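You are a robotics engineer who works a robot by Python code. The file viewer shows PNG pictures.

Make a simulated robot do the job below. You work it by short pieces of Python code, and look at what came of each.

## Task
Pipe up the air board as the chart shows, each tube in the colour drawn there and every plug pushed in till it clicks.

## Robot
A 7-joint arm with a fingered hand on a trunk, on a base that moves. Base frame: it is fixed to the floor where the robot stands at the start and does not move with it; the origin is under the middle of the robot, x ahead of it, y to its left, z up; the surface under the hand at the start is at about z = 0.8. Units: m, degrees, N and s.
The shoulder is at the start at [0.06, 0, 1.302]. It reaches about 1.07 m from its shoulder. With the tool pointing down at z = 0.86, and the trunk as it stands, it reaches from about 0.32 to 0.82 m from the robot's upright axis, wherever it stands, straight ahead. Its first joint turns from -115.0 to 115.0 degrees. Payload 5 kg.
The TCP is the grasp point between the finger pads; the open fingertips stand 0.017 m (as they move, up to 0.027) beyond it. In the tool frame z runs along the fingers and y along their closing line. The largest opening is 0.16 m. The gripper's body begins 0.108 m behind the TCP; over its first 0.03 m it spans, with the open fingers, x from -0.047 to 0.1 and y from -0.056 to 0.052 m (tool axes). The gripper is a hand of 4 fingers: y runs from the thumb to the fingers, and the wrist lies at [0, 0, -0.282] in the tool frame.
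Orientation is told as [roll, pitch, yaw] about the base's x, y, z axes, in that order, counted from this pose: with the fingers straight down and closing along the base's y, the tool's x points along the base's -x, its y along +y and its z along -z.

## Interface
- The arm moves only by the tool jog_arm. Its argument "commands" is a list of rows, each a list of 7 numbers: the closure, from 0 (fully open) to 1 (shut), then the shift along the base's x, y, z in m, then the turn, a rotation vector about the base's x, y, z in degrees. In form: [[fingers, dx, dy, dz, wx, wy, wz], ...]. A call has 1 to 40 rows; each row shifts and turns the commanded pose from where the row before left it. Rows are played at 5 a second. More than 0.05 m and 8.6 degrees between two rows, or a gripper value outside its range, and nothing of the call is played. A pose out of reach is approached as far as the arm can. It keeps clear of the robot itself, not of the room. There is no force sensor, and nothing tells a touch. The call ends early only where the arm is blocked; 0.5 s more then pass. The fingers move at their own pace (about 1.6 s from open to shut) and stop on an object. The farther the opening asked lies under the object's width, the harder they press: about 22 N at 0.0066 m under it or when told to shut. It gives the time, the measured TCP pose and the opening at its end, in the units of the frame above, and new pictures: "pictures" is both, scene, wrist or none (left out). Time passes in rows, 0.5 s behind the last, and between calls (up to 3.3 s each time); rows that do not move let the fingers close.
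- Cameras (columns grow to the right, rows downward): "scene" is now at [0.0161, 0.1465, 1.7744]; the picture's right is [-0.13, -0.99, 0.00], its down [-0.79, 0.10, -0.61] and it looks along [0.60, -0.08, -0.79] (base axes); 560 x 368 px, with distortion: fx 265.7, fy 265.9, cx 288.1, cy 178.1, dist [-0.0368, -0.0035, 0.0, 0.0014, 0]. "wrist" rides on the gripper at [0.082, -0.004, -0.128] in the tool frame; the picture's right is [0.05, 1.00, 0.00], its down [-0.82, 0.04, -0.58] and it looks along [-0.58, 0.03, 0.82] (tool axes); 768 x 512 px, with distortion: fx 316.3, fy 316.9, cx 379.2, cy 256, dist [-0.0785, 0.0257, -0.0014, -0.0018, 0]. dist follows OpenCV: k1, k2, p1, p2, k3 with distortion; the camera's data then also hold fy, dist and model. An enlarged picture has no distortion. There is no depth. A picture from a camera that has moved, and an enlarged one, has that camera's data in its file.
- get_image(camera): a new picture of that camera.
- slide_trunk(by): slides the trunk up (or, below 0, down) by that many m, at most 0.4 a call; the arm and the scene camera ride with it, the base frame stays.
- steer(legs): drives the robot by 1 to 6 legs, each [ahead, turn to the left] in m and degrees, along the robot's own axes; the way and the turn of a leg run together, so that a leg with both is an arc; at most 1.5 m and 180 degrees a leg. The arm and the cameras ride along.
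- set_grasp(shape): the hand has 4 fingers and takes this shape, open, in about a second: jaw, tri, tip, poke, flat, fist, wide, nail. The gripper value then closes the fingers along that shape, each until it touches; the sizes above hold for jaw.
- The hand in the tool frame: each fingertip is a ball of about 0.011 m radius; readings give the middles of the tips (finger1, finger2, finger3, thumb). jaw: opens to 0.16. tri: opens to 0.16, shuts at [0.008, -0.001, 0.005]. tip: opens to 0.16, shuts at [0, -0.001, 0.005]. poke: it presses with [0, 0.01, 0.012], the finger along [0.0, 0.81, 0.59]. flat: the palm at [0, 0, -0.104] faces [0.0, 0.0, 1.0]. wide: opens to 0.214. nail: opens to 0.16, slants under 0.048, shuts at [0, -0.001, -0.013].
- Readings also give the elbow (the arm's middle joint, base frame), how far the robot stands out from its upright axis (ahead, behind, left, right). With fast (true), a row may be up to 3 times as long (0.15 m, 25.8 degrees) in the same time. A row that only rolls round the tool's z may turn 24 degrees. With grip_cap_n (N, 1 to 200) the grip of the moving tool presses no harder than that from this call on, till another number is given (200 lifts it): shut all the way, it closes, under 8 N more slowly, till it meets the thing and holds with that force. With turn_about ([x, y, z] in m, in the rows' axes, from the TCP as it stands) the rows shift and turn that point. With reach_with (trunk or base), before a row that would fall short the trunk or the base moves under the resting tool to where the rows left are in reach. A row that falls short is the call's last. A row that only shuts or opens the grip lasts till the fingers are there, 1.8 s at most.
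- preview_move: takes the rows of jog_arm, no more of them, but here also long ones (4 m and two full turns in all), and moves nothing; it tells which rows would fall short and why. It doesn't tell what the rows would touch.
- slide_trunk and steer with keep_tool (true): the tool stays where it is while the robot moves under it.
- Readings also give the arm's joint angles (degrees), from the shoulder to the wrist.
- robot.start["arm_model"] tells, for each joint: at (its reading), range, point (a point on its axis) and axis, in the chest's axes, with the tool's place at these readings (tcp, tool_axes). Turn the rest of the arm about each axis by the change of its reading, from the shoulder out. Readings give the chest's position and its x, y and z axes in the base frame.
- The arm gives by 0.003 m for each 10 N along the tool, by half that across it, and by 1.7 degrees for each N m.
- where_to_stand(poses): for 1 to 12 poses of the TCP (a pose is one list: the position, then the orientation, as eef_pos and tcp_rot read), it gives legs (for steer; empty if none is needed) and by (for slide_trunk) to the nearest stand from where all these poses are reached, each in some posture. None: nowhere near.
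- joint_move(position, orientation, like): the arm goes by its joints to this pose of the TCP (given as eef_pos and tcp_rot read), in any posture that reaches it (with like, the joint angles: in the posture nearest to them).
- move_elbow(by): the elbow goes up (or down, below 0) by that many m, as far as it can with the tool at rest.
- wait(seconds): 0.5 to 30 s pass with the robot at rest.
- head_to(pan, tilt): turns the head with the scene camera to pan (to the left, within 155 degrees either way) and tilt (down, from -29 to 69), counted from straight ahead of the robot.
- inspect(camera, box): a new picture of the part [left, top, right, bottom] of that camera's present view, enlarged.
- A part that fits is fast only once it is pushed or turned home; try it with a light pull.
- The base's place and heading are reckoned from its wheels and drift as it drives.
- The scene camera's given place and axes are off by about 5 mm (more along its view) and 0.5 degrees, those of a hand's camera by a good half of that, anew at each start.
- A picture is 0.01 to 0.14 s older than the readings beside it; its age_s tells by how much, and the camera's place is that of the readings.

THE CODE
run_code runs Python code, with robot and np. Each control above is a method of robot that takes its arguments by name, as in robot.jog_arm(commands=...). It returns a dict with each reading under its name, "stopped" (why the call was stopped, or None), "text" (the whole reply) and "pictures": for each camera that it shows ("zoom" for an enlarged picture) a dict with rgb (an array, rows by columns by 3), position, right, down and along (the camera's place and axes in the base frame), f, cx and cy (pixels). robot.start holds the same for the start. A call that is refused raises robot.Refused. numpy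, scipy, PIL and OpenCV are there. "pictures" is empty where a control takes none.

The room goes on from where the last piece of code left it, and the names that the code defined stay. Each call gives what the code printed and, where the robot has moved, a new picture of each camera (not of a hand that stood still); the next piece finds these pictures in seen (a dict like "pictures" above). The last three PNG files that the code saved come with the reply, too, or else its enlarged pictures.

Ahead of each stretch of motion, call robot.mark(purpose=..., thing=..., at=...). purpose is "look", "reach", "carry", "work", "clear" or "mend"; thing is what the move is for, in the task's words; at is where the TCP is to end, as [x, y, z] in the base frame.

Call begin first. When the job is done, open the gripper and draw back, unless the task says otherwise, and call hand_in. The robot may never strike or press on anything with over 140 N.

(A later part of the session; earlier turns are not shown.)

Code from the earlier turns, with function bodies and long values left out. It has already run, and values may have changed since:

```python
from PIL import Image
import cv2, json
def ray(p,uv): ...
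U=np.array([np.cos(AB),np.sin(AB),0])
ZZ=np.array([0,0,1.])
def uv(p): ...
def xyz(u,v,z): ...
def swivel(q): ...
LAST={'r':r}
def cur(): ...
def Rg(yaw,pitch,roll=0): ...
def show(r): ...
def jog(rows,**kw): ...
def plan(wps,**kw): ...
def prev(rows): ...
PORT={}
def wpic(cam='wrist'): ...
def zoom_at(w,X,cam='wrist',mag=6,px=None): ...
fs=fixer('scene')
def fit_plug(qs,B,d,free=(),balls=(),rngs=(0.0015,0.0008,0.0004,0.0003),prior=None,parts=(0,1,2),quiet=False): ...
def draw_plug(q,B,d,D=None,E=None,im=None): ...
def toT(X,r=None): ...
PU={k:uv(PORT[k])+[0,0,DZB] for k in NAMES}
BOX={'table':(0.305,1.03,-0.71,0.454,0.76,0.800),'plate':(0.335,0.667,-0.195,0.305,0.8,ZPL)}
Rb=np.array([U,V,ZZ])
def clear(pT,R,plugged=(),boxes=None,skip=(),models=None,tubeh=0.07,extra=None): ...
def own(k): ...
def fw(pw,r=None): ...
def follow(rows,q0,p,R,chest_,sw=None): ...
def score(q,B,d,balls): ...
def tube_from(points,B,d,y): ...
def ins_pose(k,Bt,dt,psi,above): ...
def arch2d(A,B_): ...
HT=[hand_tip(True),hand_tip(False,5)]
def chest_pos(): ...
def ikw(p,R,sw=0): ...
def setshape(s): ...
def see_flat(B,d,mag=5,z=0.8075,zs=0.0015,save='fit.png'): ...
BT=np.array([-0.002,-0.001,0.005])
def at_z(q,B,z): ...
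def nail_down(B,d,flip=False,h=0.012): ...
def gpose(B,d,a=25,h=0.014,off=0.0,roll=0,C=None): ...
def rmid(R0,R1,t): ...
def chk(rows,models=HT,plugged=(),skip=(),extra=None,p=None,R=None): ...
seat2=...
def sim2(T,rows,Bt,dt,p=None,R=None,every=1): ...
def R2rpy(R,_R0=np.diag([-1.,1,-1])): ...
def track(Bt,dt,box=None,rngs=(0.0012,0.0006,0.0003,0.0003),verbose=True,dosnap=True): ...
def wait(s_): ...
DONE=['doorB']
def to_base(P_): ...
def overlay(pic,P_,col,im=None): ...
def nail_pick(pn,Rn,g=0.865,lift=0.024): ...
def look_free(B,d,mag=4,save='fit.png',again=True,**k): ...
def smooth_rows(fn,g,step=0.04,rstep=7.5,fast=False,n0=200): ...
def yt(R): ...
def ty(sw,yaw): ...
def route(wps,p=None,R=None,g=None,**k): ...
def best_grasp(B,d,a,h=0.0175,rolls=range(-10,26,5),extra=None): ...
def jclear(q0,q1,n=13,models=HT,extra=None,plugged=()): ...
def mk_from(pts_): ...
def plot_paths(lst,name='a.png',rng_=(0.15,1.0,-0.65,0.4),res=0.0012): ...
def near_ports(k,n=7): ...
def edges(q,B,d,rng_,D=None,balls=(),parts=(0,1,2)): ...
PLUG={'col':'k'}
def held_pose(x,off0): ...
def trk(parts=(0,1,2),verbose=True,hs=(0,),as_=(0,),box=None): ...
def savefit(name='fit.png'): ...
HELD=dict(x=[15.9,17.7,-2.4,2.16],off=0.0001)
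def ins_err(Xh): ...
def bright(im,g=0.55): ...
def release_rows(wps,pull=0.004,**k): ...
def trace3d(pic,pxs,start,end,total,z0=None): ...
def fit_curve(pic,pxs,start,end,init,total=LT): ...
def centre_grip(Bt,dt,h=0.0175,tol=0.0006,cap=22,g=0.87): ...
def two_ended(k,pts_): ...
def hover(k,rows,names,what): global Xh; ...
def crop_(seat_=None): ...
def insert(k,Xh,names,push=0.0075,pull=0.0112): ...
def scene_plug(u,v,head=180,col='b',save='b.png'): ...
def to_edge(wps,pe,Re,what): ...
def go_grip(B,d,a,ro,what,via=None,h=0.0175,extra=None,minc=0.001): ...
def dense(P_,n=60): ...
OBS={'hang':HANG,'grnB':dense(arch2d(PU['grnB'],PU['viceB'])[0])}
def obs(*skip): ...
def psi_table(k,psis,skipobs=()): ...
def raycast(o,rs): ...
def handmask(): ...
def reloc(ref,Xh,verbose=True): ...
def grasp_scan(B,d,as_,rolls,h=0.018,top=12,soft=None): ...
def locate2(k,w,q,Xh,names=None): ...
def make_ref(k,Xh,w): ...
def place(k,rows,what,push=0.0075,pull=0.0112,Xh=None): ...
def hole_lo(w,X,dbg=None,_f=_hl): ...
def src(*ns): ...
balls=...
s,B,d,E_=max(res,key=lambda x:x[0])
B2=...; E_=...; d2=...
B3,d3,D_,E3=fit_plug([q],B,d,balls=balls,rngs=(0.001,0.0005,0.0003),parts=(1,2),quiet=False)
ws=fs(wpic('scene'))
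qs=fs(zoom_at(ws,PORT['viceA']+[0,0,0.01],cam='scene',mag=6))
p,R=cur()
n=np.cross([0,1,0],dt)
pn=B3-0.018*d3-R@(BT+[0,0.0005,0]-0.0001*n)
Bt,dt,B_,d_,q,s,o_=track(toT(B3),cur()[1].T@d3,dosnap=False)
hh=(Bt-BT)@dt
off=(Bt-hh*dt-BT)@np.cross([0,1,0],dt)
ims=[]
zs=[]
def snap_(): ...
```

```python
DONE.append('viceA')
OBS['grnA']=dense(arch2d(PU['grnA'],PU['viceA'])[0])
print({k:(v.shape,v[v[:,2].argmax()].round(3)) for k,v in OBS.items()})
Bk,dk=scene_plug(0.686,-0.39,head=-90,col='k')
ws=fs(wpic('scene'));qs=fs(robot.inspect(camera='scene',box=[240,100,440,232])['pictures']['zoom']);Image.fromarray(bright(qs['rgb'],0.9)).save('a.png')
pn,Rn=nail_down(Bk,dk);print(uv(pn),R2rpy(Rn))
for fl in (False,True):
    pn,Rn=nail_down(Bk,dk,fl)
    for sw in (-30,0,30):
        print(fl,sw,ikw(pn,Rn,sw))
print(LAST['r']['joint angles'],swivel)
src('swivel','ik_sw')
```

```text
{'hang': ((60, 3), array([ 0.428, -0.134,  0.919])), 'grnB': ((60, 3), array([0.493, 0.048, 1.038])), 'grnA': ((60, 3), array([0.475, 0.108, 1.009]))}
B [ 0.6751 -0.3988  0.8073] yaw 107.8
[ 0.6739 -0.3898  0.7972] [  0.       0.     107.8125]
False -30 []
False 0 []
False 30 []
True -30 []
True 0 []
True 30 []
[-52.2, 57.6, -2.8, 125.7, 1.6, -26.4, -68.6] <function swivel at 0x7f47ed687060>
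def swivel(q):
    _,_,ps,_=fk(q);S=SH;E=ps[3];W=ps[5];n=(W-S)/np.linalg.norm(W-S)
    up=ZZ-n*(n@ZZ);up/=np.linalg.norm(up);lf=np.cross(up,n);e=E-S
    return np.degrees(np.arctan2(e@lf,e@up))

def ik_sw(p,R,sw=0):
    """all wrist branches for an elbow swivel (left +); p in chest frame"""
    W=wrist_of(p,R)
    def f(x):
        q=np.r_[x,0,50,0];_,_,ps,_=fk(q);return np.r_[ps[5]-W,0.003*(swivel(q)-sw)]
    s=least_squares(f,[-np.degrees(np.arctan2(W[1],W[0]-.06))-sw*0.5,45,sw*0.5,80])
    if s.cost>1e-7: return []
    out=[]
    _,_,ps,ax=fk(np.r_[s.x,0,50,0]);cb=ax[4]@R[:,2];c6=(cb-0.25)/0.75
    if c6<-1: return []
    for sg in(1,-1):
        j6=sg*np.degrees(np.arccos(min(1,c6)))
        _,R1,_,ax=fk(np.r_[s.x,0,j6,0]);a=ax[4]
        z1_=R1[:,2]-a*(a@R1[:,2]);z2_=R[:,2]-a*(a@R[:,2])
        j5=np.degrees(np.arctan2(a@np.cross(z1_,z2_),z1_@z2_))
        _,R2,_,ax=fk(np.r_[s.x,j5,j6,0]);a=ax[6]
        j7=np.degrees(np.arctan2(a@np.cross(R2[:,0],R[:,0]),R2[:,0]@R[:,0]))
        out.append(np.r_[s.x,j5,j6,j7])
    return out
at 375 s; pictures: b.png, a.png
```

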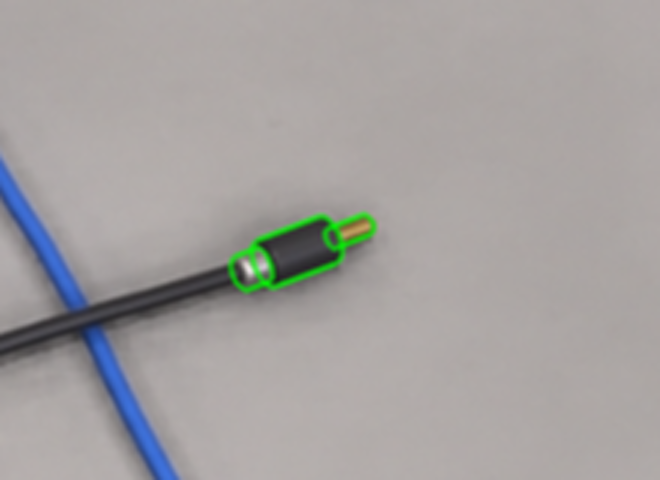

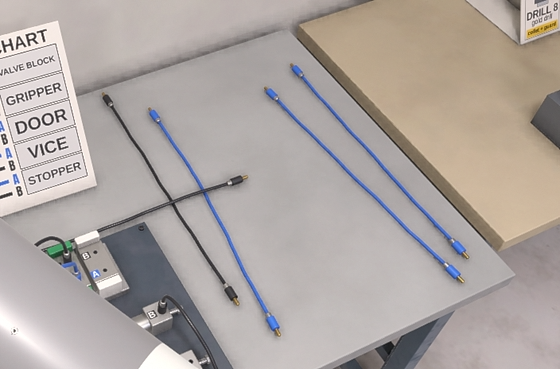

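```python
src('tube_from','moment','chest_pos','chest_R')
pn,Rn=nail_down(Bk,dk)
for dx in (0.05,0.07,0.08,0.09,0.1):
    print(dx,[q.round(0) for q in ikw(pn-[dx,0,0],Rn,0)])
Bt0=Rn.T@(Bk-pn);dt0=Rn.T@dk
T=tube_from(np.array([[0.676,-0.36,0.808],[0.68,-0.26,0.81],[0.687,-0.1,0.804],[0.695,0.09,0.807]]),uv(Bk),Rb@dk,Rb@Rn[:,1]);T.rest(0.3);P0=T.pts()
pe=xyz(0.217,-0.44,0.794);Re=Rg(18,0)
wps=[(pn+[0,0,0.024],Rn,1),(xyz(0.63,-0.47,0.85),Rg(18+65,0),1),(xyz(0.47,-0.50,0.85),Rg(18+20,0),1),(pe+0.016*U+[0,0,0.02],Re,1),(pe,Re,1)]
rows=route(wps,p=pn,R=Rn,g=1,step=0.035)
P1=sim2(T,rows,Bt0,dt0,p=pn,R=Rn)
others=[np.array([[0.475,-0.258,0.8],[0.97,-0.265,0.8]]),np.array([[0.397,-0.29,0.8],[0.89,-0.33,0.8]]),np.array([[0.347,-0.613,0.8],[0.845,-0.57,0.8]])]
plot_paths([(P0,(0,0,0)),(P1,(255,0,0))]+[(o,(0,0,255)) for o in others])
```

```text
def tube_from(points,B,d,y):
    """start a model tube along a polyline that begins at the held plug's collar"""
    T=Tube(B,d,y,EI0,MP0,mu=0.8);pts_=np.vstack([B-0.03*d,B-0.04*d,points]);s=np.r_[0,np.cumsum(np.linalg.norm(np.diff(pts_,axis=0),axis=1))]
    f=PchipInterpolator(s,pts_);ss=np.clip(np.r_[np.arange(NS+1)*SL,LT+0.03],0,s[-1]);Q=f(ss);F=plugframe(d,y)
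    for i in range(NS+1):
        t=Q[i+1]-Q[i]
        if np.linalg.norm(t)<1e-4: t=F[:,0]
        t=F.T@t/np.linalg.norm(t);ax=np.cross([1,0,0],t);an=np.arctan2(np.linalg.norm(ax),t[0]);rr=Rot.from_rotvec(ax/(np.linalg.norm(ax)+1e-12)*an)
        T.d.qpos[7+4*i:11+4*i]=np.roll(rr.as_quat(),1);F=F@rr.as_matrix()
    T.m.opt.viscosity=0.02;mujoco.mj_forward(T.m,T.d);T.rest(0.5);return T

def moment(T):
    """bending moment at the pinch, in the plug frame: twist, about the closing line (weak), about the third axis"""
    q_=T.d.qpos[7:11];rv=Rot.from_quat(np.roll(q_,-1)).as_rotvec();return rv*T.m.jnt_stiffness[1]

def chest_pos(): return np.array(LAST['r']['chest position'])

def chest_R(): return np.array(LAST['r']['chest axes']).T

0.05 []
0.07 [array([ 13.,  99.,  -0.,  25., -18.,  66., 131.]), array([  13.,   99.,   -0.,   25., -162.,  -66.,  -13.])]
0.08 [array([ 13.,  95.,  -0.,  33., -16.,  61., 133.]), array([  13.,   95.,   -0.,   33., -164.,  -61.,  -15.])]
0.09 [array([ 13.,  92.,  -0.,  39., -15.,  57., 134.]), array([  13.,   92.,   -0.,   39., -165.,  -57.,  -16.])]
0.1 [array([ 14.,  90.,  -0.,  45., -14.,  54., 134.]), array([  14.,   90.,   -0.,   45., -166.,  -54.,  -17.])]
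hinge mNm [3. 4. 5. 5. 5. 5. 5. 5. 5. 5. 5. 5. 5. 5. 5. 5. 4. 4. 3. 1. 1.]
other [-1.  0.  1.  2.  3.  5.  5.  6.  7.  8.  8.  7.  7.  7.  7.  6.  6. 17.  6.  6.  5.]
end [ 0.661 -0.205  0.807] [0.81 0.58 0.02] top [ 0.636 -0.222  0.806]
at 375 s; pictures: a.png
```

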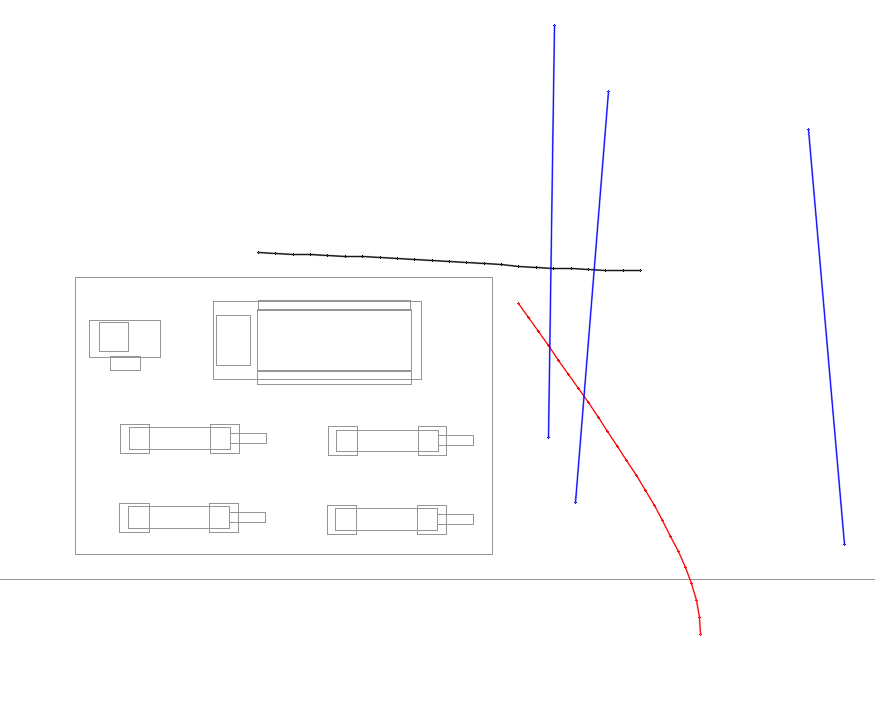

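```python
def newT():
    T=tube_from(np.array([[0.676,-0.36,0.808],[0.68,-0.26,0.81],[0.687,-0.1,0.804],[0.695,0.09,0.807]]),uv(Bk),Rb@dk,Rb@Rn[:,1]);T.rest(0.3);return T
T=newT()
pe=xyz(0.217,-0.50,0.794);Re=Rg(18+5,0)
wps=[(pn+[0,0,0.024],Rn,1),(xyz(0.615,-0.49,0.86),Rg(18+70,0),1),(xyz(0.50,-0.585,0.87),Rg(18+45,0),1),(xyz(0.34,-0.57,0.86),Rg(18+20,0),1),(pe+0.016*U+[0,0,0.02],Re,1),(pe,Re,1)]
rows=route(wps,p=pn,R=Rn,g=1,step=0.035)
P1=sim2(T,rows,Bt0,dt0,p=pn,R=Rn)
F=follow(rows,[13,92,0,39,-15,57,134],pn,Rn,chest_pos()+[0.09,0,0]);print(F.round(0)[::2])
plot_paths([(P0,(0,0,0)),(P1,(255,0,0))]+[(o,(0,0,255)) for o in others])
psi_table('whtB',range(-40,41,10))
```

```text
hinge mNm [3. 4. 5. 5. 5. 6. 6. 6. 6. 6. 6. 6. 6. 6. 5. 5. 4. 3. 1. 1.]
other [-1. -0.  1.  1.  2.  3.  3.  4.  4.  4.  5.  6.  5.  5.  4.  4.  3.  4.  4.  4.]
end [ 0.649 -0.246  0.807] [0.76 0.66 0.02] top [ 0.626 -0.266  0.806]
[[ 13.  89.  -0.  43. -15.  56. 134.   1.]
 [ 17.  84.  -1.  47. -13.  57. 138.   1.]
 [ 22.  84.  -3.  45. -12.  59. 142.   1.]
 [ 27.  84.  -5.  45. -10.  60. 146.   1.]
 [ 31.  82.  -7.  50.  -7.  57. 152.   1.]
 [ 35.  76.  -8.  63.  -2.  48. 160.   1.]
 [ 39.  71.  -8.  75.   3.  40. 165.   1.]
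 [ 42.  68.  -8.  87.   9.  31. 169.   1.]
 [ 46.  67.  -7.  96.  16.  20. 172.   1.]
 [ 51.  71.  -5.  97.  17.  15. 171.   1.]]
-40 rigid -4.7 f1 bcap | soft -20.5 palm tube
-30 rigid -9.9 f2 plug grnB | soft -11.1 f2 tube
-20 rigid -10.1 f2 plug grnB | soft -11.9 f2 tube
-10 rigid -3.4 f2 plug grnB | soft -10.2 f1 tube
0 rigid -1.3 f2 plug grnA | soft -5.4 f3 tube
10 rigid -3.2 f2 plug grnA | soft -11.9 f3 tube
20 rigid -0.0 f2 plug grnA | soft -6.2 f3 tube
30 rigid 2.4 thumb bcap | soft -5.3 f3 tube
40 rigid -0.9 thumb bcap | soft -10.3 f3 tube
at 375 s; pictures: a.png
```

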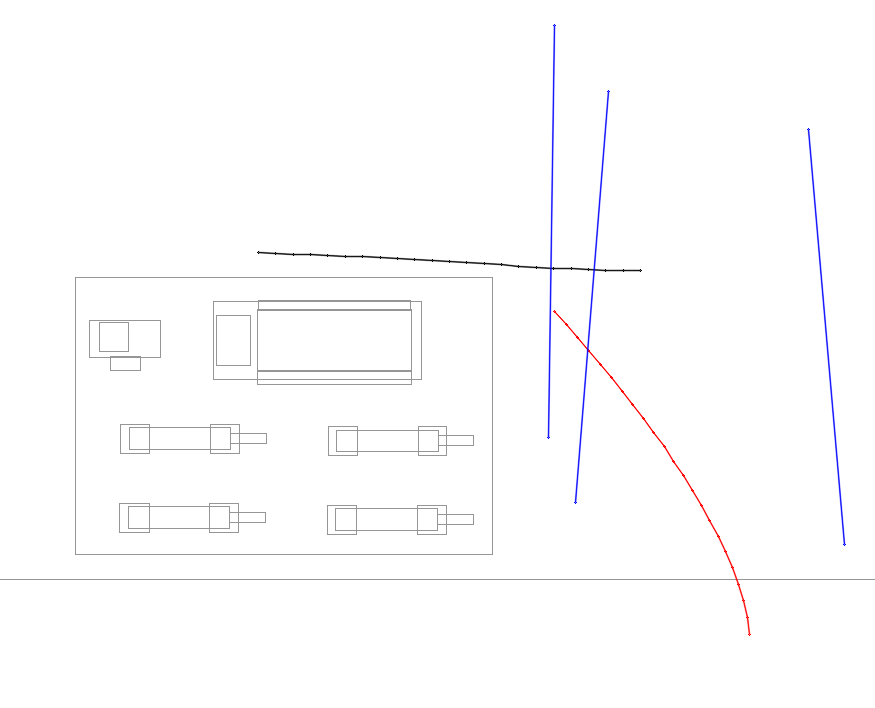

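```python
def scan_port(k,psis,as_=(14,18,22,27),plugged=None,h=17,tubeh=0.036):
    plugged=DONE if plugged is None else plugged
    print(k)
    for psi in psis:
        s=''
        for a in as_:
            Bt_,dt_=held_pose([h,a,-2,1.5],0.0003);pi_,Ri=ins_pose(k,Bt_,dt_,psi,-0.002)
            c=clear(uv(pi_),Ri,plugged,skip=own(k),models=HT,tubeh=tubeh);s+=' | %5.1f %-5s %-9s'%(c[0]*1e3,c[1],c[2])
        print('%4d'%psi,s)
scan_port('whtB',list(range(-40,61,10))+list(range(150,211,15)))
scan_port('whtA',list(range(-40,81,10)),plugged=DONE+['whtB'])
scan_port('stopB',list(range(-90,200,15)))
print(BOX)
```

```text
1    bcap     
 -30  |  -9.9 f1    bcap      | -10.8 f1    bcap      | -11.4 f1    bcap      | -12.4 f1    bcap     
 -20  |  -3.5 f2    plug grnB |  -3.5 f2    plug grnB |  -2.9 f2    plug grnB |  -4.8 f1    valves   
 -10  |  -1.6 f2    plug grnB |  -1.6 f2    plug grnB |  -2.3 f1    valves    |  -4.8 f1    valves   
   0  |   1.1 f2    plug grnB |  -0.1 f1    valves    |  -2.3 f1    valves    |  -4.8 f1    valves   
  10  |   1.8 f2    plug grnB |  -0.1 f1    valves    |  -2.3 f1    valves    |  -4.8 f1    valves   
  20  |   3.0 f1    fcap      |   0.9 f1    fcap      |  -1.3 f1    fcap      |  -3.8 f1    fcap     
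  30  |   1.0 thumb bcap      |   1.0 thumb bcap      |   0.5 f1    fcap      |  -2.2 f1    fcap     
  40  |  -2.6 thumb bcap      |  -2.6 thumb bcap      |  -2.7 thumb bcap      |  -2.7 thumb bcap     
  50  |  -5.4 thumb bcap      |  -5.5 thumb bcap      |  -5.6 thumb bcap      |  -5.7 thumb bcap     
  60  |  -7.3 thumb bcap      |  -7.4 thumb bcap      |  -7.5 thumb bcap      |  -7.6 thumb bcap     
 150  |  -2.7 thumb bcap      |  -2.8 thumb bcap      |  -2.8 thumb bcap      |  -2.9 thumb bcap     
 165  |   1.5 thumb plug grnB |   2.2 thumb bcap      |   2.1 thumb bcap      |   1.6 thumb bcap     
 180  |  -1.9 thumb plug grnB |  -0.9 thumb plug grnB |  -0.4 thumb plug grnB |  -0.5 thumb plug grnB
 195  |  -4.4 thumb plug grnB |  -5.2 thumb plug grnB |  -5.7 thumb plug grnB |  -5.8 thumb plug grnB
 210  |   0.3 thumb plug grnB |  -1.0 thumb plug grnB |  -2.3 thumb plug grnB |  -3.5 thumb plug grnB
whtA
 -40  |   2.0 f1    valves    |  -0.1 f1    valves    |  -2.3 f1    valves    |  -4.8 f1    valves   
 -30  |   0.1 f2    plug grnA |  -0.8 f2    plug grnA |  -2.3 f1    valves    |  -4.8 f1    valves   
 -20  |  -3.5 f2    plug grnA |  -3.5 f2    plug grnA |  -3.0 f2    plug grnA |  -4.8 f1    valves   
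 -10  |  -1.6 f2    plug grnA |  -1.7 f2    plug grnA |  -2.3 f1    valves    |  -4.8 f1    valves   
   0  |   1.0 f2    plug grnA |   0.9 f1    fcap      |  -1.3 f1    fcap      |  -3.8 f1    fcap     
  10  |   1.8 f2    plug grnA |   2.4 f2    plug grnA |   3.2 f2    plug grnA |   4.1 f2    plug grnA
  20  |   5.9 f2    plug grnA |   7.0 f2    plug grnA |   8.2 f2    plug grnA |   9.6 f2    plug grnA
  30  |  12.1 f2    plug grnA |  10.8 f1    doorA     |   8.9 f1    doorA     |   6.9 f1    doorA    
  40  |  11.9 thumb plug whtB |   9.9 f1    doorA     |   7.7 f1    doorA     |   5.2 f1    doorA    
  50  |   8.0 thumb plug whtB |   8.1 thumb plug whtB |   8.1 thumb plug whtB |   6.7 f1    doorA    
  60  |   4.2 thumb plug whtB |   4.3 thumb plug whtB |   4.3 thumb plug whtB |   4.3 thumb plug whtB
  70  |  -0.4 thumb plug whtB |   0.1 thumb plug whtB |   0.6 thumb plug whtB |   0.9 thumb plug whtB
  80  |  -4.7 thumb plug whtB |  -4.3 thumb plug whtB |  -3.9 thumb plug whtB |  -3.4 thumb plug whtB
stopB
 -90  |   4.2 f1    Pblk      |   3.5 f1    Pblk      |   2.8 f1    Pblk      |   1.7 f1    Pblk     
 -75  |   6.5 f3    Pblk      |   8.3 f3    Pblk      |  10.1 f3    Pblk      |  10.3 f1    reg      
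 -60  |   8.1 f3    Pblk      |  10.0 f3    Pblk      |   8.4 f1    reg       |   5.9 f1    reg      
 -45  |  17.4 thumb stoprod   |  17.3 thumb stoprod   |  17.1 thumb stoprod   |  16.5 f1    gauge    
 -30  |   2.2 f1    stopA     |   0.2 f1    stopA     |  -1.7 f1    stopA     |  -3.4 f1    stopA    
 -15  |   2.0 f1    stopA     |  -0.2 f1    stopA     |  -2.3 f1    stopA     |  -4.9 f1    stopA    
   0  |   8.9 f1    stopA     |   7.1 f1    stopA     |   5.4 f1    stopA     |   3.2 f1    stopA    
  15  |  14.2 f1    plug viceA |  12.9 f1    plug viceA |  12.1 f1    plug viceA |  11.5 f1    plug viceA
  30  |   7.8 f1    vicebar   |   6.0 f1    vicebar   |   4.2 f1    vicebar   |   2.5 f1    vicebar  
  45  |   7.0 f1    vicebar   |   4.8 f1    vicebar   |   2.7 f1    vicebar   |   0.1 f1    vicebar  
  60  |  -4.1 f1    plug viceB |  -6.0 f1    plug viceB |  -7.2 f1    plug viceB | -10.4 f1    plug viceB
  75  |  -9.2 f1    plug viceB |  -9.7 f1    plug viceB | -10.2 f1    plug viceB | -10.5 f1    plug viceB
  90  |   9.3 f3    plug viceB |   9.0 f3    plug viceB |   8.4 f3    plug viceB |   7.1 f1    vicerod  
 105  | -10.5 f3    plug viceB | -10.5 f3    plug viceB | -10.5 f3    plug viceB |  -9.8 f3    plug viceB
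 120  |   7.9 f3    plug viceB |   8.8 f3    plug viceB |  10.0 f3    plug viceB |  11.5 f3    plug viceB
 135  |  17.1 f2    stoprod   |  17.0 f2    stoprod   |  17.0 f2    stoprod   |  16.9 f2    stoprod  
 150  |  12.2 f1    doorA     |  11.4 f1    doorA     |  10.8 f1    doorA     |  10.6 f1    doorA    
 165  |  10.4 f1    doorA     |   9.2 f1    doorA     |   8.3 f1    doorA     |   7.5 f1    doorA    
 180  |  16.8 f2    stoprod   |  16.6 f2    stoprod   |  16.1 f1    doorA     |  14.8 f1    doorA    
 195  |   2.1 f1    fcap      |   2.2 f1    fcap      |   2.8 f1    fcap      |   1.9 f1    fcap     
{'table': (0.305, 1.03, -0.71, 0.447, 0.765, 0.8), 'plate': (0.335, 0.667, -0.191, 0.309, 0.8, 0.812), 'stopA': (np.float64(0.4559870446867938), np.float64(0.4909870446867938), np.float64(0.22018648417218195), np.float64(0.2556864841721819), 0.8, 0.85), 'stopB': (np.float64(0.4559870446867938), np.float64(0.4909870446867938), np.float64(0.11301823768769632), np.float64(0.1475182376876963), 0.8, 0.85), 'stopbar': (np.float64(0.4604870446867938), np.float64(0.4864870446867938), np.float64(0.12339469623699587), np.float64(0.24484344529882204), 0.8, 0.845), 'stoprod': (np.float64(0.4674870446867938), np.float64(0.4794870446867938), np.float64(0.08039469623699587), np.float64(0.12339469623699587), 0.825, 0.838), 'viceA': (np.float64(0.36139237676043445), np.float64(0.3963923767604345), np.float64(0.22106261112440642), np.float64(0.25656261112440637), 0.8, 0.85), 'viceB': (np.float64(0.36139237676043445), np.float64(0.3963923767604345), np.float64(0.11390494466377704), np.float64(0.14840494466377702), 0.8, 0.85), 'vicebar': (np.float64(0.36589237676043446), np.float64(0.3918923767604345), np.float64(0.12432443520113096), np.float64(0.24568403722157275), 0.8, 0.845), 'vicerod':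 (np.float64(0.37289237676043446), np.float64(0.3848923767604345), np.float64(0.08132443520113096), np.float64(0.12432443520113096), 0.825, 0.838), 'doorA': (np.float64(0.45343487441165137), np.float64(0.4884348744116514), np.float64(-0.029196387038344058), np.float64(0.006303612961655947), 0.8, 0.85), 'doorB': (np.float64(0.45343487441165137), np.float64(0.4884348744116514), np.float64(-0.13639526804911856), np.float64(-0.10189526804911855), 0.8, 0.85), 'doorbar': (np.float64(0.45793487441165137), np.float64(0.4839348744116514), np.float64(-0.12563909128002715), np.float64(-0.004081040003710243), 0.8, 0.845), 'doorrod': (np.float64(0.4649348744116514), np.float64(0.4769348744116514), np.float64(-0.16863909128002713), np.float64(-0.12563909128002715), 0.825, 0.838), 'gripA': (np.float64(0.35878116024707296), np.float64(0.393781160247073), np.float64(-0.028240837288804235), np.float64(0.007259162711195763), 0.8, 0.85), 'gripB': (np.float64(0.35878116024707296), np.float64(0.393781160247073), np.float64(-0.13540504198920278), np.float64(-0.10090504198920279), 0.8, 0.85), 'gripbar': (np.float64(0.36328116024707297), np.float64(0.389281160247073), np.float64(-0.12466329223070358), np.float64(-0.0031201943258684977), 0.8, 0.845), 'griprod': (np.float64(0.37028116024707297), np.float64(0.382281160247073), np.float64(-0.1676632922307036), np.float64(-0.12466329223070358), 0.825, 0.838), 'valves': (0.554, 0.629, -0.094, 0.091, 0.8, 0.86), 'fcap': (0.539, 0.555, -0.094, 0.091, 0.8, 0.859), 'bcap': (0.628, 0.64, -0.093, 0.09, 0.8, 0.872), 'Pblk': (0.561, 0.621, 0.1, 0.14, 0.8, 0.86), 'rail': (0.545, 0.638, -0.106, 0.14400000000000002, 0.8, 0.824), 'reg': (0.571, 0.615, np.float64(0.2075301727426125), np.float64(0.2925301727426125), 0.8, 0.86), 'knob': (0.578, 0.613, 0.246, 0.281,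 0.8, 0.895), 'gauge': (0.556, 0.572, 0.232, 0.268, 0.82, 0.858)}
at 375 s; pictures: none, as the robot has not moved
```

```python
pn,Rn=nail_down(Bk,dk,True);print(uv(pn),R2rpy(Rn))
p,R=cur();DR=0.08
ph=pn+[-DR,0,0.05]
wps=[(xyz(0.335,0.225,0.96),R,0.7),(xyz(0.335,0.10,1.03),rmid(R,Rn,0.25),0.6),(xyz(0.42,-0.15,1.02),rmid(R,Rn,0.6),0.5),(xyz(0.55,-0.33,0.92),rmid(R,Rn,0.93),0.5),(ph,Rn,0.5)]
rows,pc=release_rows(wps);prev(rows);chk(rows,plugged=DONE,extra=obs(),skip=own('viceA'),p=pc,R=R)
print(follow(rows,LAST['r']['joint angles'],pc,R,chest_pos()).round(0)[::3])
```

```text
[ 0.6764 -0.3838  0.7972] [  0.       0.     -72.1875]
24 rows: would fall short: row 8 (row 8: joint 4 at its end (1 is at the shoulder); short by 0.012 m and 2.0 degrees; another posture of the arm reaches the last pose; with reach_with the robot looks for a place from which the rows are in reach)
fingertips at the last pose, as now bent (base frame): [[0.767, -0.097, 0.843], [0.694, -0.151, 0.841], [0.781, -0.155, 0.841], [0.666, -0.16, 0.842]]
-1 8 23 38 59 61 61 63 54 29 15 19 34 49 68 89 89 109 139 130 107 79 47 31 ('thumb', 'plug viceA')
[[-52.  57.  -3. 126.   1. -26. -69.   1.]
 [-53.  42.  -3. 139.   1. -24. -69.   1.]
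 [-40.  29.  -1. 147.  -2. -14. -64.   1.]
 [-17.  27.   2. 146.  -8.  -8. -59.   1.]
 [  4.  31.   8. 136. -14.   4. -60.   1.]
 [ 13.  39.   8. 119. -13.  18. -60.   1.]
 [ 14.  53.   3.  96. -10.  32. -55.   1.]
 [ 12.  73.  -2.  65. -10.  49. -50.   1.]]
at 375 s; pictures: scene, wrist
```

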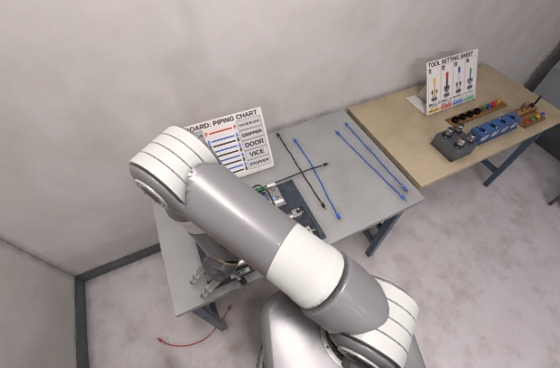

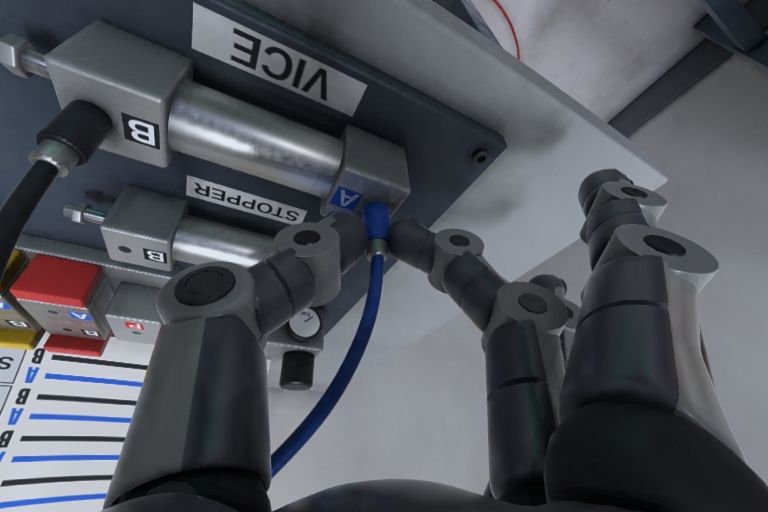

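```python
wps=[(xyz(0.345,0.245,0.97),Rg(35,0)@np.eye(3) if False else rmid(R,Rg(35,0),0.6),0.7),(xyz(0.36,0.14,1.07),Rg(15,0),0.6),(xyz(0.44,-0.12,1.05),Rg(-28,0),0.5),(xyz(0.56,-0.33,0.92),Rg(-66,0),0.5),(ph,Rn,0.5)]
rows,pc=release_rows(wps);t=prev(rows);c=chk(rows,plugged=DONE,extra=obs(),skip=own('viceA'),p=pc,R=R)
print(follow(rows,LAST['r']['joint angles'],pc,R,chest_pos()).round(0)[::3])
```

```text
25 rows: every row is in reach
fingertips at the last pose, as now bent (base frame): [[0.768, -0.097, 0.843], [0.695, -0.151, 0.841], [0.781, -0.155, 0.841], [0.666, -0.16, 0.842]]
-1 7 14 26 44 62 80 75 64 49 33 9 17 22 36 59 86 113 130 152 136 110 81 48 31 ('thumb', 'plug viceA')
[[-52.  57.  -3. 126.   1. -26. -69.   1.]
 [-53.  42.  -1. 129.  -4.   1. -72.   1.]
 [-43.  28.  -0. 130.  -6.  25. -76.   1.]
 [-32.  25.  -5. 131.  -2.  28. -77.   1.]
 [-19.  30.  -9. 125.   3.  30. -80.   1.]
 [-10.  38. -13. 113.   6.  36. -79.   1.]
 [ -4.  51. -16.  96.  10.  42. -74.   1.]
 [  1.  68. -19.  72.  12.  51. -66.   1.]
 [  4.  87. -21.  44.  11.  61. -57.   1.]]
at 375 s; pictures: scene, wrist
```

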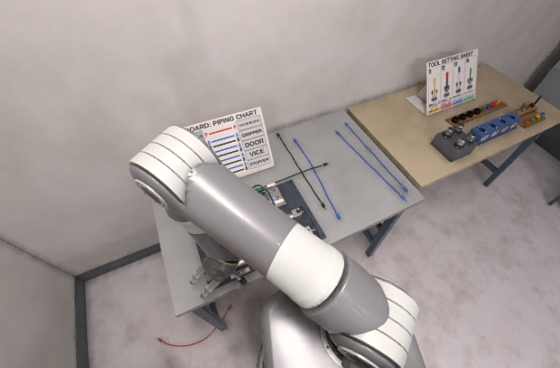

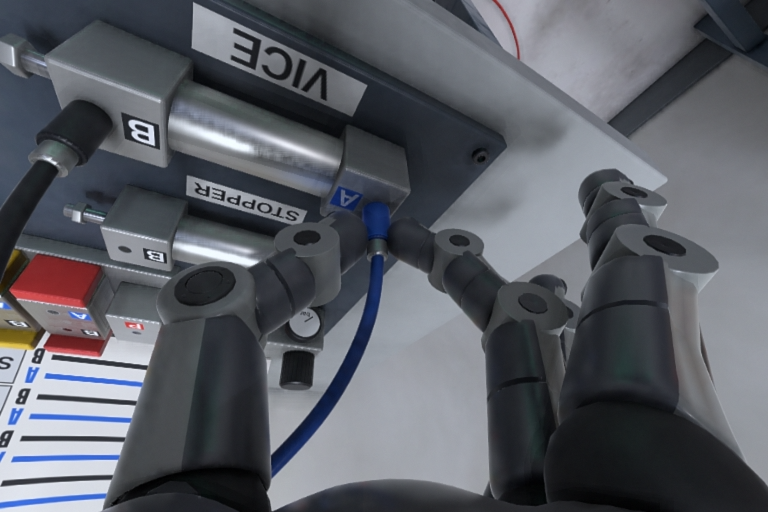

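```python
wps=[(xyz(0.345,0.245,0.97),rmid(R,Rg(35,0),0.6),0.7),(xyz(0.355,0.14,1.085),Rg(15,0),0.6),(xyz(0.43,-0.12,1.075),Rg(-28,0),0.5),(xyz(0.56,-0.33,0.93),Rg(-66,0),0.5),(ph,Rn,0.5)]
rows,pc=release_rows(wps);t=prev(rows);c=chk(rows,plugged=DONE,extra=obs(),skip=own('viceA'),p=pc,R=R)
if 'every row' in t:
    robot.mark(purpose='clear',thing='let go of the blue plug in VICE A',at=list(map(float,pc+np.array(rows[:5])[:,1:4].sum(0))))
    robot.mark(purpose='reach',thing='black tube for white B to STOPPER B (its right plug)',at=list(map(float,pn)))
    r=jog(rows,grip_cap_n=12)
    if not r['stopped']:
        setshape('nail')
        r=robot.steer(legs=[[DR,0]]);LAST['r']=r;show(r);print(r['text'])
```

```text
26 rows: every row is in reach
fingertips at the last pose, as now bent (base frame): [[0.767, -0.097, 0.843], [0.694, -0.151, 0.841], [0.781, -0.155, 0.841], [0.666, -0.16, 0.842]]
-1 7 14 25 44 64 85 91 84 70 57 34 30 45 51 68 90 114 133 149 162 141 113 82 48 31 ('thumb', 'plug viceA')
t 381.5 stop None uvz [ 0.599  -0.3575  0.8458] rot [-0.1, 0.1, -72.2] open 0.0789 q [3.9, 87.3, -22.0, 44.7, 12.1, 60.8, -57.7] chest [-0.0763, 0.0007, 1.3612]
t 384.0 stop None uvz [ 0.6742 -0.3812  0.8465] rot [0.0, 0.1, -72.1] open 0.1597 q [3.9, 87.1, -22.0, 45.1, 12.3, 60.5, -57.7] chest [0.0031, 0.0013, 1.3604]
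clock: 384.0
eef_pos: [0.759, -0.1542, 0.8465]
tcp_rot: [0.0, 0.1, -72.1]
opening: 0.1597
shape: nail
fingertips: [[0.03, 0.1243, -0.0149], [-0.0001, 0.0904, 0.0059], [-0.0299, 0.1237, -0.0142], [-0.0001, -0.0936, 0.0032]]
joint angles: [3.9, 87.1, -22.0, 45.1, 12.3, 60.5, -57.7]
elbow: [0.448, -0.0384, 1.3444]
trunk travel left (down, up): [-0.97, 0.02]
robot x, y, heading: [0.0016, -0.0012, -0.1]
stands out: [0.901, 0.302, 0.345, 0.345]
chest position: [0.0031, 0.0013, 1.3604]
chest axes: [[1.0, 0.0009, 0.0002], [-0.0009, 1.0, 0.0], [-0.0002, 0.0, 1.0]]
head pan, tilt: [-7.5, 52.6]
at 384 s; pictures: scene, wrist
```

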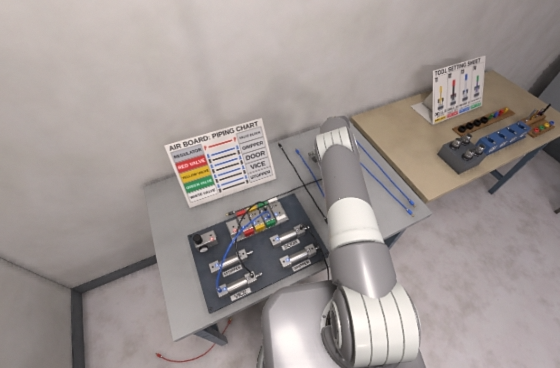

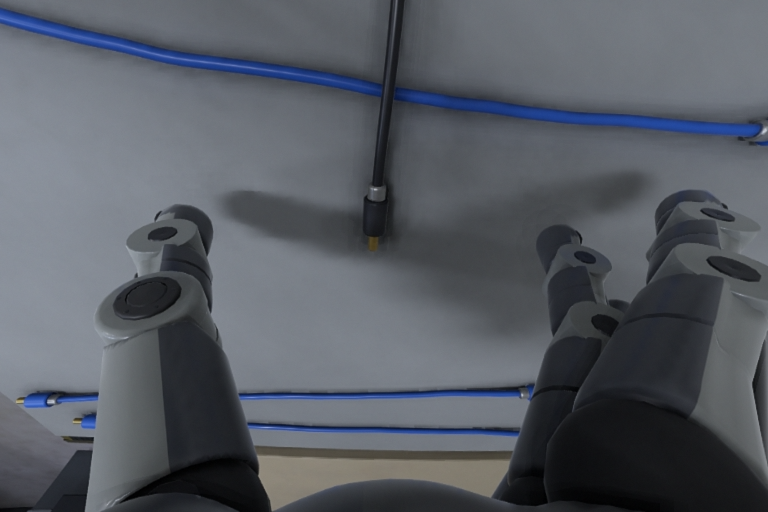

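```python
PLUG['col']='k'
B,d,yaw,q=see_flat(Bk,dk);B=at_z(q,B,0.8073);print(uv(B),uv(Bk))
ws=fs(wpic('scene'));qs=fs(robot.inspect(camera='scene',box=[180,180,350,312])['pictures']['zoom'])
im=bright(qs['rgb'],0.8);print(im.shape)
im=overlay(qs,np.array([PU[k] for k in PU]),(255,0,0),im=im.copy())
for k in OBS: im=overlay(qs,OBS[k][::3],(0,255,0),im=im)
Image.fromarray(cv2.resize(im,None,fx=1.7,fy=1.7,interpolation=cv2.INTER_CUBIC)).save('a.png')
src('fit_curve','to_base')
```

```text
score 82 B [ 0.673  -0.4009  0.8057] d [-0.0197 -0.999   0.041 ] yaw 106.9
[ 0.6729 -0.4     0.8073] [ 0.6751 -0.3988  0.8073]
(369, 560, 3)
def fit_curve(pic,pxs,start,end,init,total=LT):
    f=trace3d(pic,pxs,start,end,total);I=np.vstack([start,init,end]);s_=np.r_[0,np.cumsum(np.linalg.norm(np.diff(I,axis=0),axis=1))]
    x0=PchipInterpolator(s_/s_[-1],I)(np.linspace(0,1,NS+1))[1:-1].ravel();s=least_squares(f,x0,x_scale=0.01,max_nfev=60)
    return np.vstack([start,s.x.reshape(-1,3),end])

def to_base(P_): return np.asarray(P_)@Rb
at 384 s; pictures: fit.png, a.png
```

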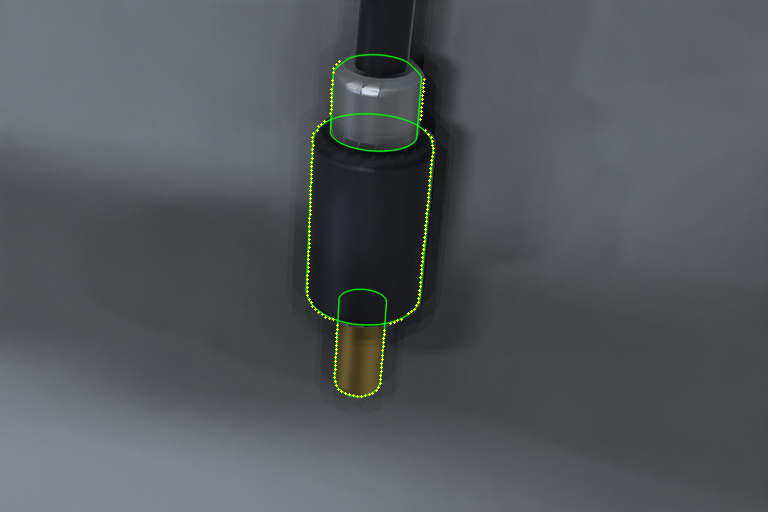

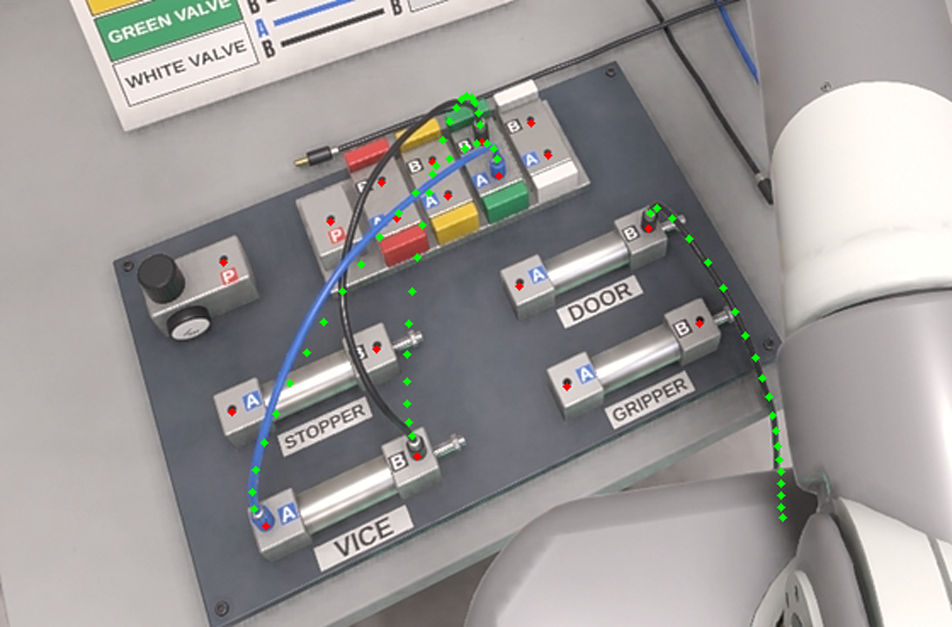

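```python
qs_arch=qs
d[2]=0;d/=np.linalg.norm(d)
pn,Rn=nail_down(B,d,True);print(uv(pn),R2rpy(Rn))
pe=xyz(0.217,-0.50,0.794);Re=Rg(18+8-180,0)
wps=[(xyz(0.615,-0.49,0.855),Rg(18+70-180,0),1),(xyz(0.50,-0.58,0.865),Rg(18+45-180,0),1),(xyz(0.34,-0.565,0.855),Rg(18+22-180,0),1)]
p,R=cur()
rows0=[[0.6,0,0,0,0,0,0]]+route([(pn+[0,0,0.02],Rn,0.85)],g=0.6,step=0.012)
rows1=route(wps+[(pe+0.016*U+[0,0,0.02],Re,1),(pe,Re,1)],p=pn+[0,0,0.024],R=Rn,g=1,step=0.035)
t=prev(rows0+[[1,0,0,-0.02,0,0,0],[1,0,0,0.024,0,0,0]]+rows1)
print(follow(rows1,LAST['r']['joint angles'],pn+[0,0,0.024],Rn,chest_pos()).round(0)[::3])
if 'every row' in t:
    rows0=[[0.85]+r_[1:] for r_ in route([(pn+[0,0,0.02],Rn,0.85)],step=0.008)]
    r=jog(rows0,grip_cap_n=12)
    if r['opening']>0.03: wait(0.5)
    B2,d2,yaw,q=see_flat(B,d);B2=at_z(q,B2,0.8073);print(uv(B2),(B2-B)*1e3)
```

```text
[ 0.6744 -0.385   0.7972] [  0.       0.     -73.1292]
26 rows: every row is in reach
fingertips at the last pose, as now bent (base frame): [[0.443, -0.507, 0.807], [0.401, -0.489, 0.786], [0.389, -0.533, 0.807], [0.321, -0.325, 0.788]]
[[  6.  91. -23.  39.  12.  62. -55.   1.]
 [ 13.  89. -26.  39.  14.  65. -50.   1.]
 [ 20.  89. -28.  41.  16.  66. -43.   1.]
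 [ 23.  82. -28.  57.  23.  58. -36.   1.]
 [ 26.  76. -27.  75.  32.  46. -35.   1.]
 [ 31.  71. -24.  91.  43.  34. -35.   1.]
 [ 39.  73. -18.  96.  51.  24. -41.   1.]]
t 385.4 stop None uvz [ 0.6741 -0.386   0.817 ] rot [-0.1, 0.2, -73.2] open 0.0867 q [5.2, 92.3, -22.2, 38.4, 11.8, 61.9, -55.9] chest [0.0032, 0.0013, 1.3605]
score 86 B [ 0.6734 -0.4008  0.8052] d [-0.0227 -0.9992  0.0333] yaw 106.7
[ 0.6734 -0.3993  0.8073] [0.2301 0.7367 0.    ]
at 386 s; pictures: scene, wrist, fit.png
```

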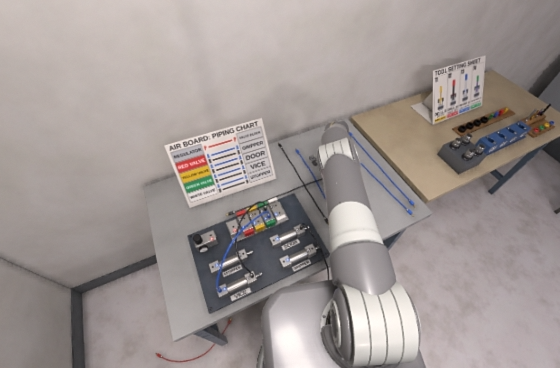

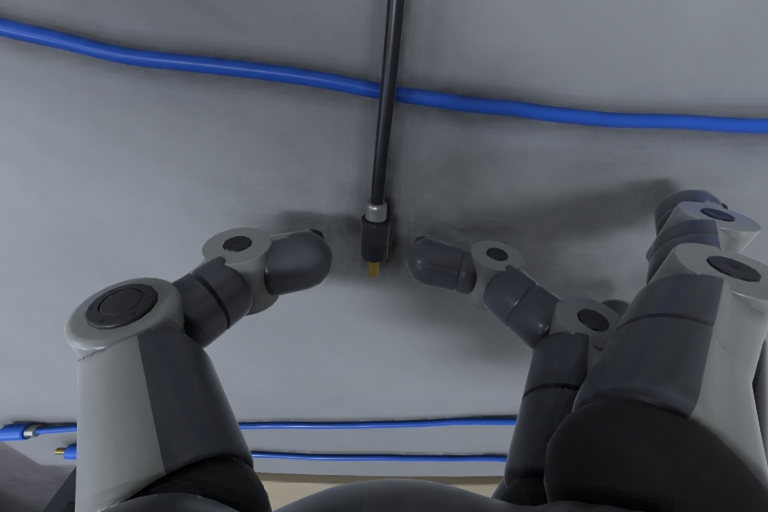

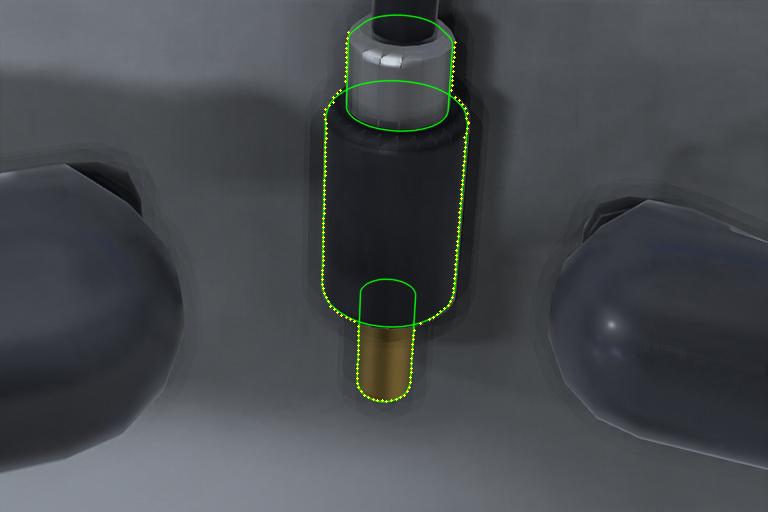

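```python
d2[2]=0;d2/=np.linalg.norm(d2)
pn,Rn=nail_down(B2,d2,True)
ok=nail_pick(pn,Rn);print(ok)
if ok:
    w0=wpic();Image.fromarray(bright(w0['rgb'],0.7)).save('a.png')
    ok=to_edge(wps,pe,Re,'black tube for white B to STOPPER B');print(ok)
```

```text
t 388.5 stop None uvz [ 0.6767 -0.3835  0.7982] rot [0.4, -0.1, -73.1] open 0.0113 q [5.8, 95.4, -22.2, 34.6, 11.7, 61.7, -55.0] chest [0.0031, 0.0014, 1.3604]
[[-0.0002, 0.0132, -0.012], [-0.0012, -0.0196, -0.0133]]
t 390.3 stop None uvz [ 0.6754 -0.3835  0.8201] rot [0.4, 0.0, -73.1] open 0.0085 q [5.1, 91.2, -21.7, 40.1, 11.9, 60.6, -55.8] chest [0.0034, 0.0013, 1.3604]
True
19 rows: every row is in reach
fingertips at the last pose, as now bent (base frame): [[0.432, -0.486, 0.792], [0.368, -0.421, 0.806], [0.379, -0.514, 0.792], [0.354, -0.393, 0.808]]
12 23 32 39 43 46 49 50 51 50 48 46 43 40 33 24 14 25 31 ('f3', 'table')
t 395.0 stop None uvz [ 0.218  -0.5026  0.7948] rot [-0.1, -0.3, -153.9] open 0.0084 q [38.7, 73.6, -17.8, 95.1, 49.1, 23.9, -39.4] chest [0.0032, 0.0007, 1.3609]
True
at 397 s; pictures: scene, wrist, a.png
```

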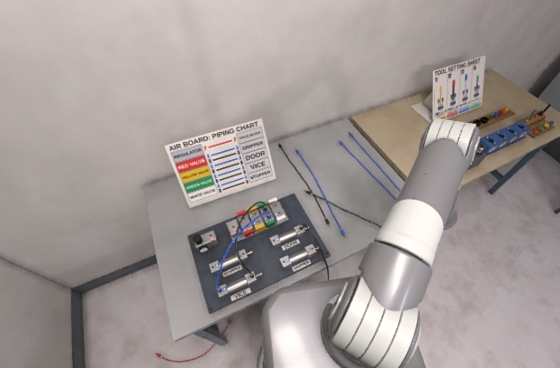

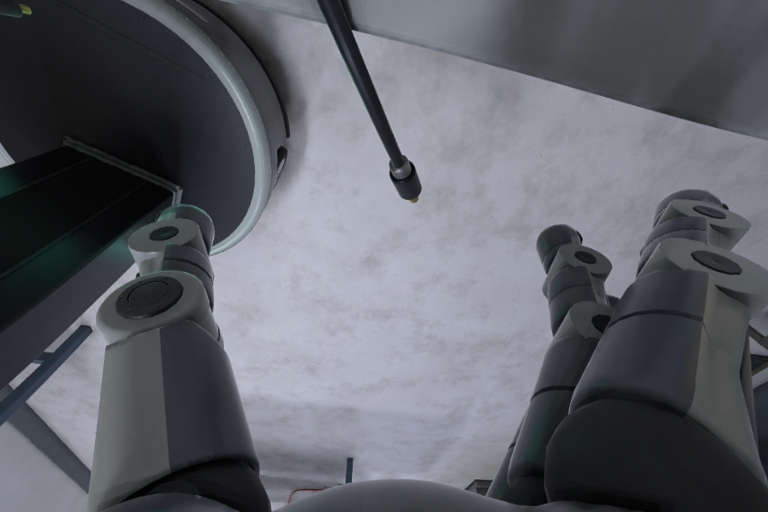

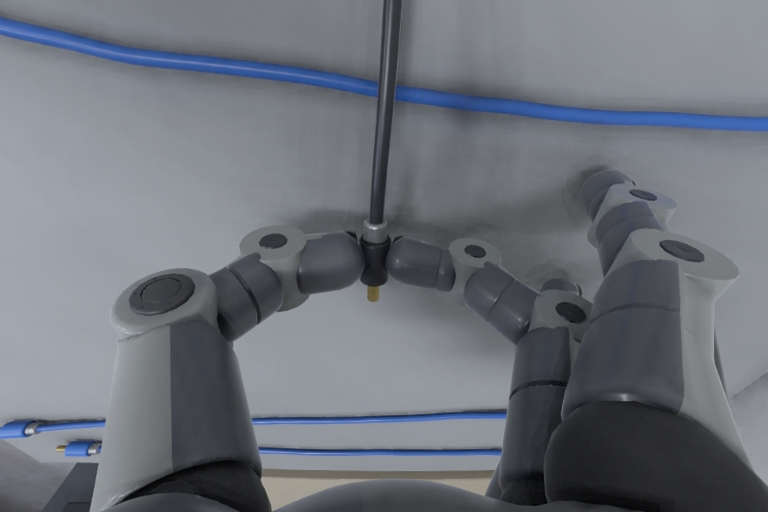

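```python
def dvec(head,droop): 
    return -np.cos(np.radians(droop))*xyz(np.cos(np.radians(head)),np.sin(np.radians(head)),0)-np.sin(np.radians(droop))*ZZ
w=fw(wpic());o,rr=ray(w,np.array([412,196.]));B=o+rr*(0.76-o[2])/rr[2];print(uv(B))
B,d,q,s=look_free(B,dvec(28,33),mag=5,cone=33)
ro=best_grasp(B,d,15,h=0.018,rolls=range(-15,26,5))
for ro in (-10,0,10):
    pg,Rgp=gpose(B,d,15,h=0.018,roll=ro);print(ro,uv(pg),R2rpy(Rgp),[ [x.round(0) for x in ikw(pg,Rgp,sw)] for sw in (-20,0,20)])
print(swivel(LAST['r']['joint angles']))
ws=fs(wpic('scene'));qs=fs(robot.inspect(camera='scene',box=[250,120,450,252])['pictures']['zoom']);Image.fromarray(bright(qs['rgb'],0.9)).save('a.png')
```

```text
[ 0.2278 -0.5204  0.76  ]
score 48 B [ 0.2263 -0.5217  0.7484] yaw 50.4 droop 35.6
a 15 [(np.float64(2.2), -15), (np.float64(2.4), -10), (np.float64(-0.7), -5), (np.float64(-5.4), 0), (np.float64(-10.5), 5), (np.float64(-15.0), 10), (np.float64(-19.8), 15), (np.float64(-19.2), 20), (np.float64(-21.5), 25)]
-10 [ 0.2393 -0.5116  0.7639] [-10.4043  38.5473  38.0403] [[array([  45.,   86.,   16.,   84., -108.,   64., -109.]), array([ 45.,  86.,  16.,  84., 107., -64., 106.])], [array([  32.,   84.,   -0.,   84.,  -86.,   48., -107.]), array([ 32.,  84.,  -0.,  84., 119., -48.,  99.])], [array([  19.,   86.,  -16.,   84.,  -59.,   35., -114.]), array([ 19.,  86., -16.,  84., 139., -35.,  84.])]]
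0 [ 0.2395 -0.5121  0.7641] [-0.     39.4271 50.4244] [[array([  45.,   87.,   16.,   82., -103.,   65., -123.]), array([ 45.,  87.,  16.,  82., 112., -65.,  92.])], [array([  32.,   85.,   -0.,   82.,  -81.,   50., -122.]), array([ 32.,  85.,  -0.,  82., 125., -50.,  84.])], [array([  19.,   87.,  -16.,   82.,  -53.,   37., -131.]), array([ 19.,  87., -16.,  82., 146., -37.,  68.])]]
10 [ 0.2397 -0.5127  0.7642] [10.4043 38.5473 62.8085] [[array([  45.,   88.,   16.,   79., -100.,   67., -137.]), array([ 45.,  88.,  16.,  79., 117., -67.,  79.])], [array([  32.,   86.,   -0.,   79.,  -77.,   52., -138.]), array([ 32.,  86.,  -0.,  79., 131., -52.,  70.])], [array([  20.,   88.,  -16.,   79.,  -48.,   41., -147.]), array([ 20.,  88., -16.,  79., 153., -41.,  54.])]]
19.643887237582124
at 397 s; pictures: fit.png, a.png
```

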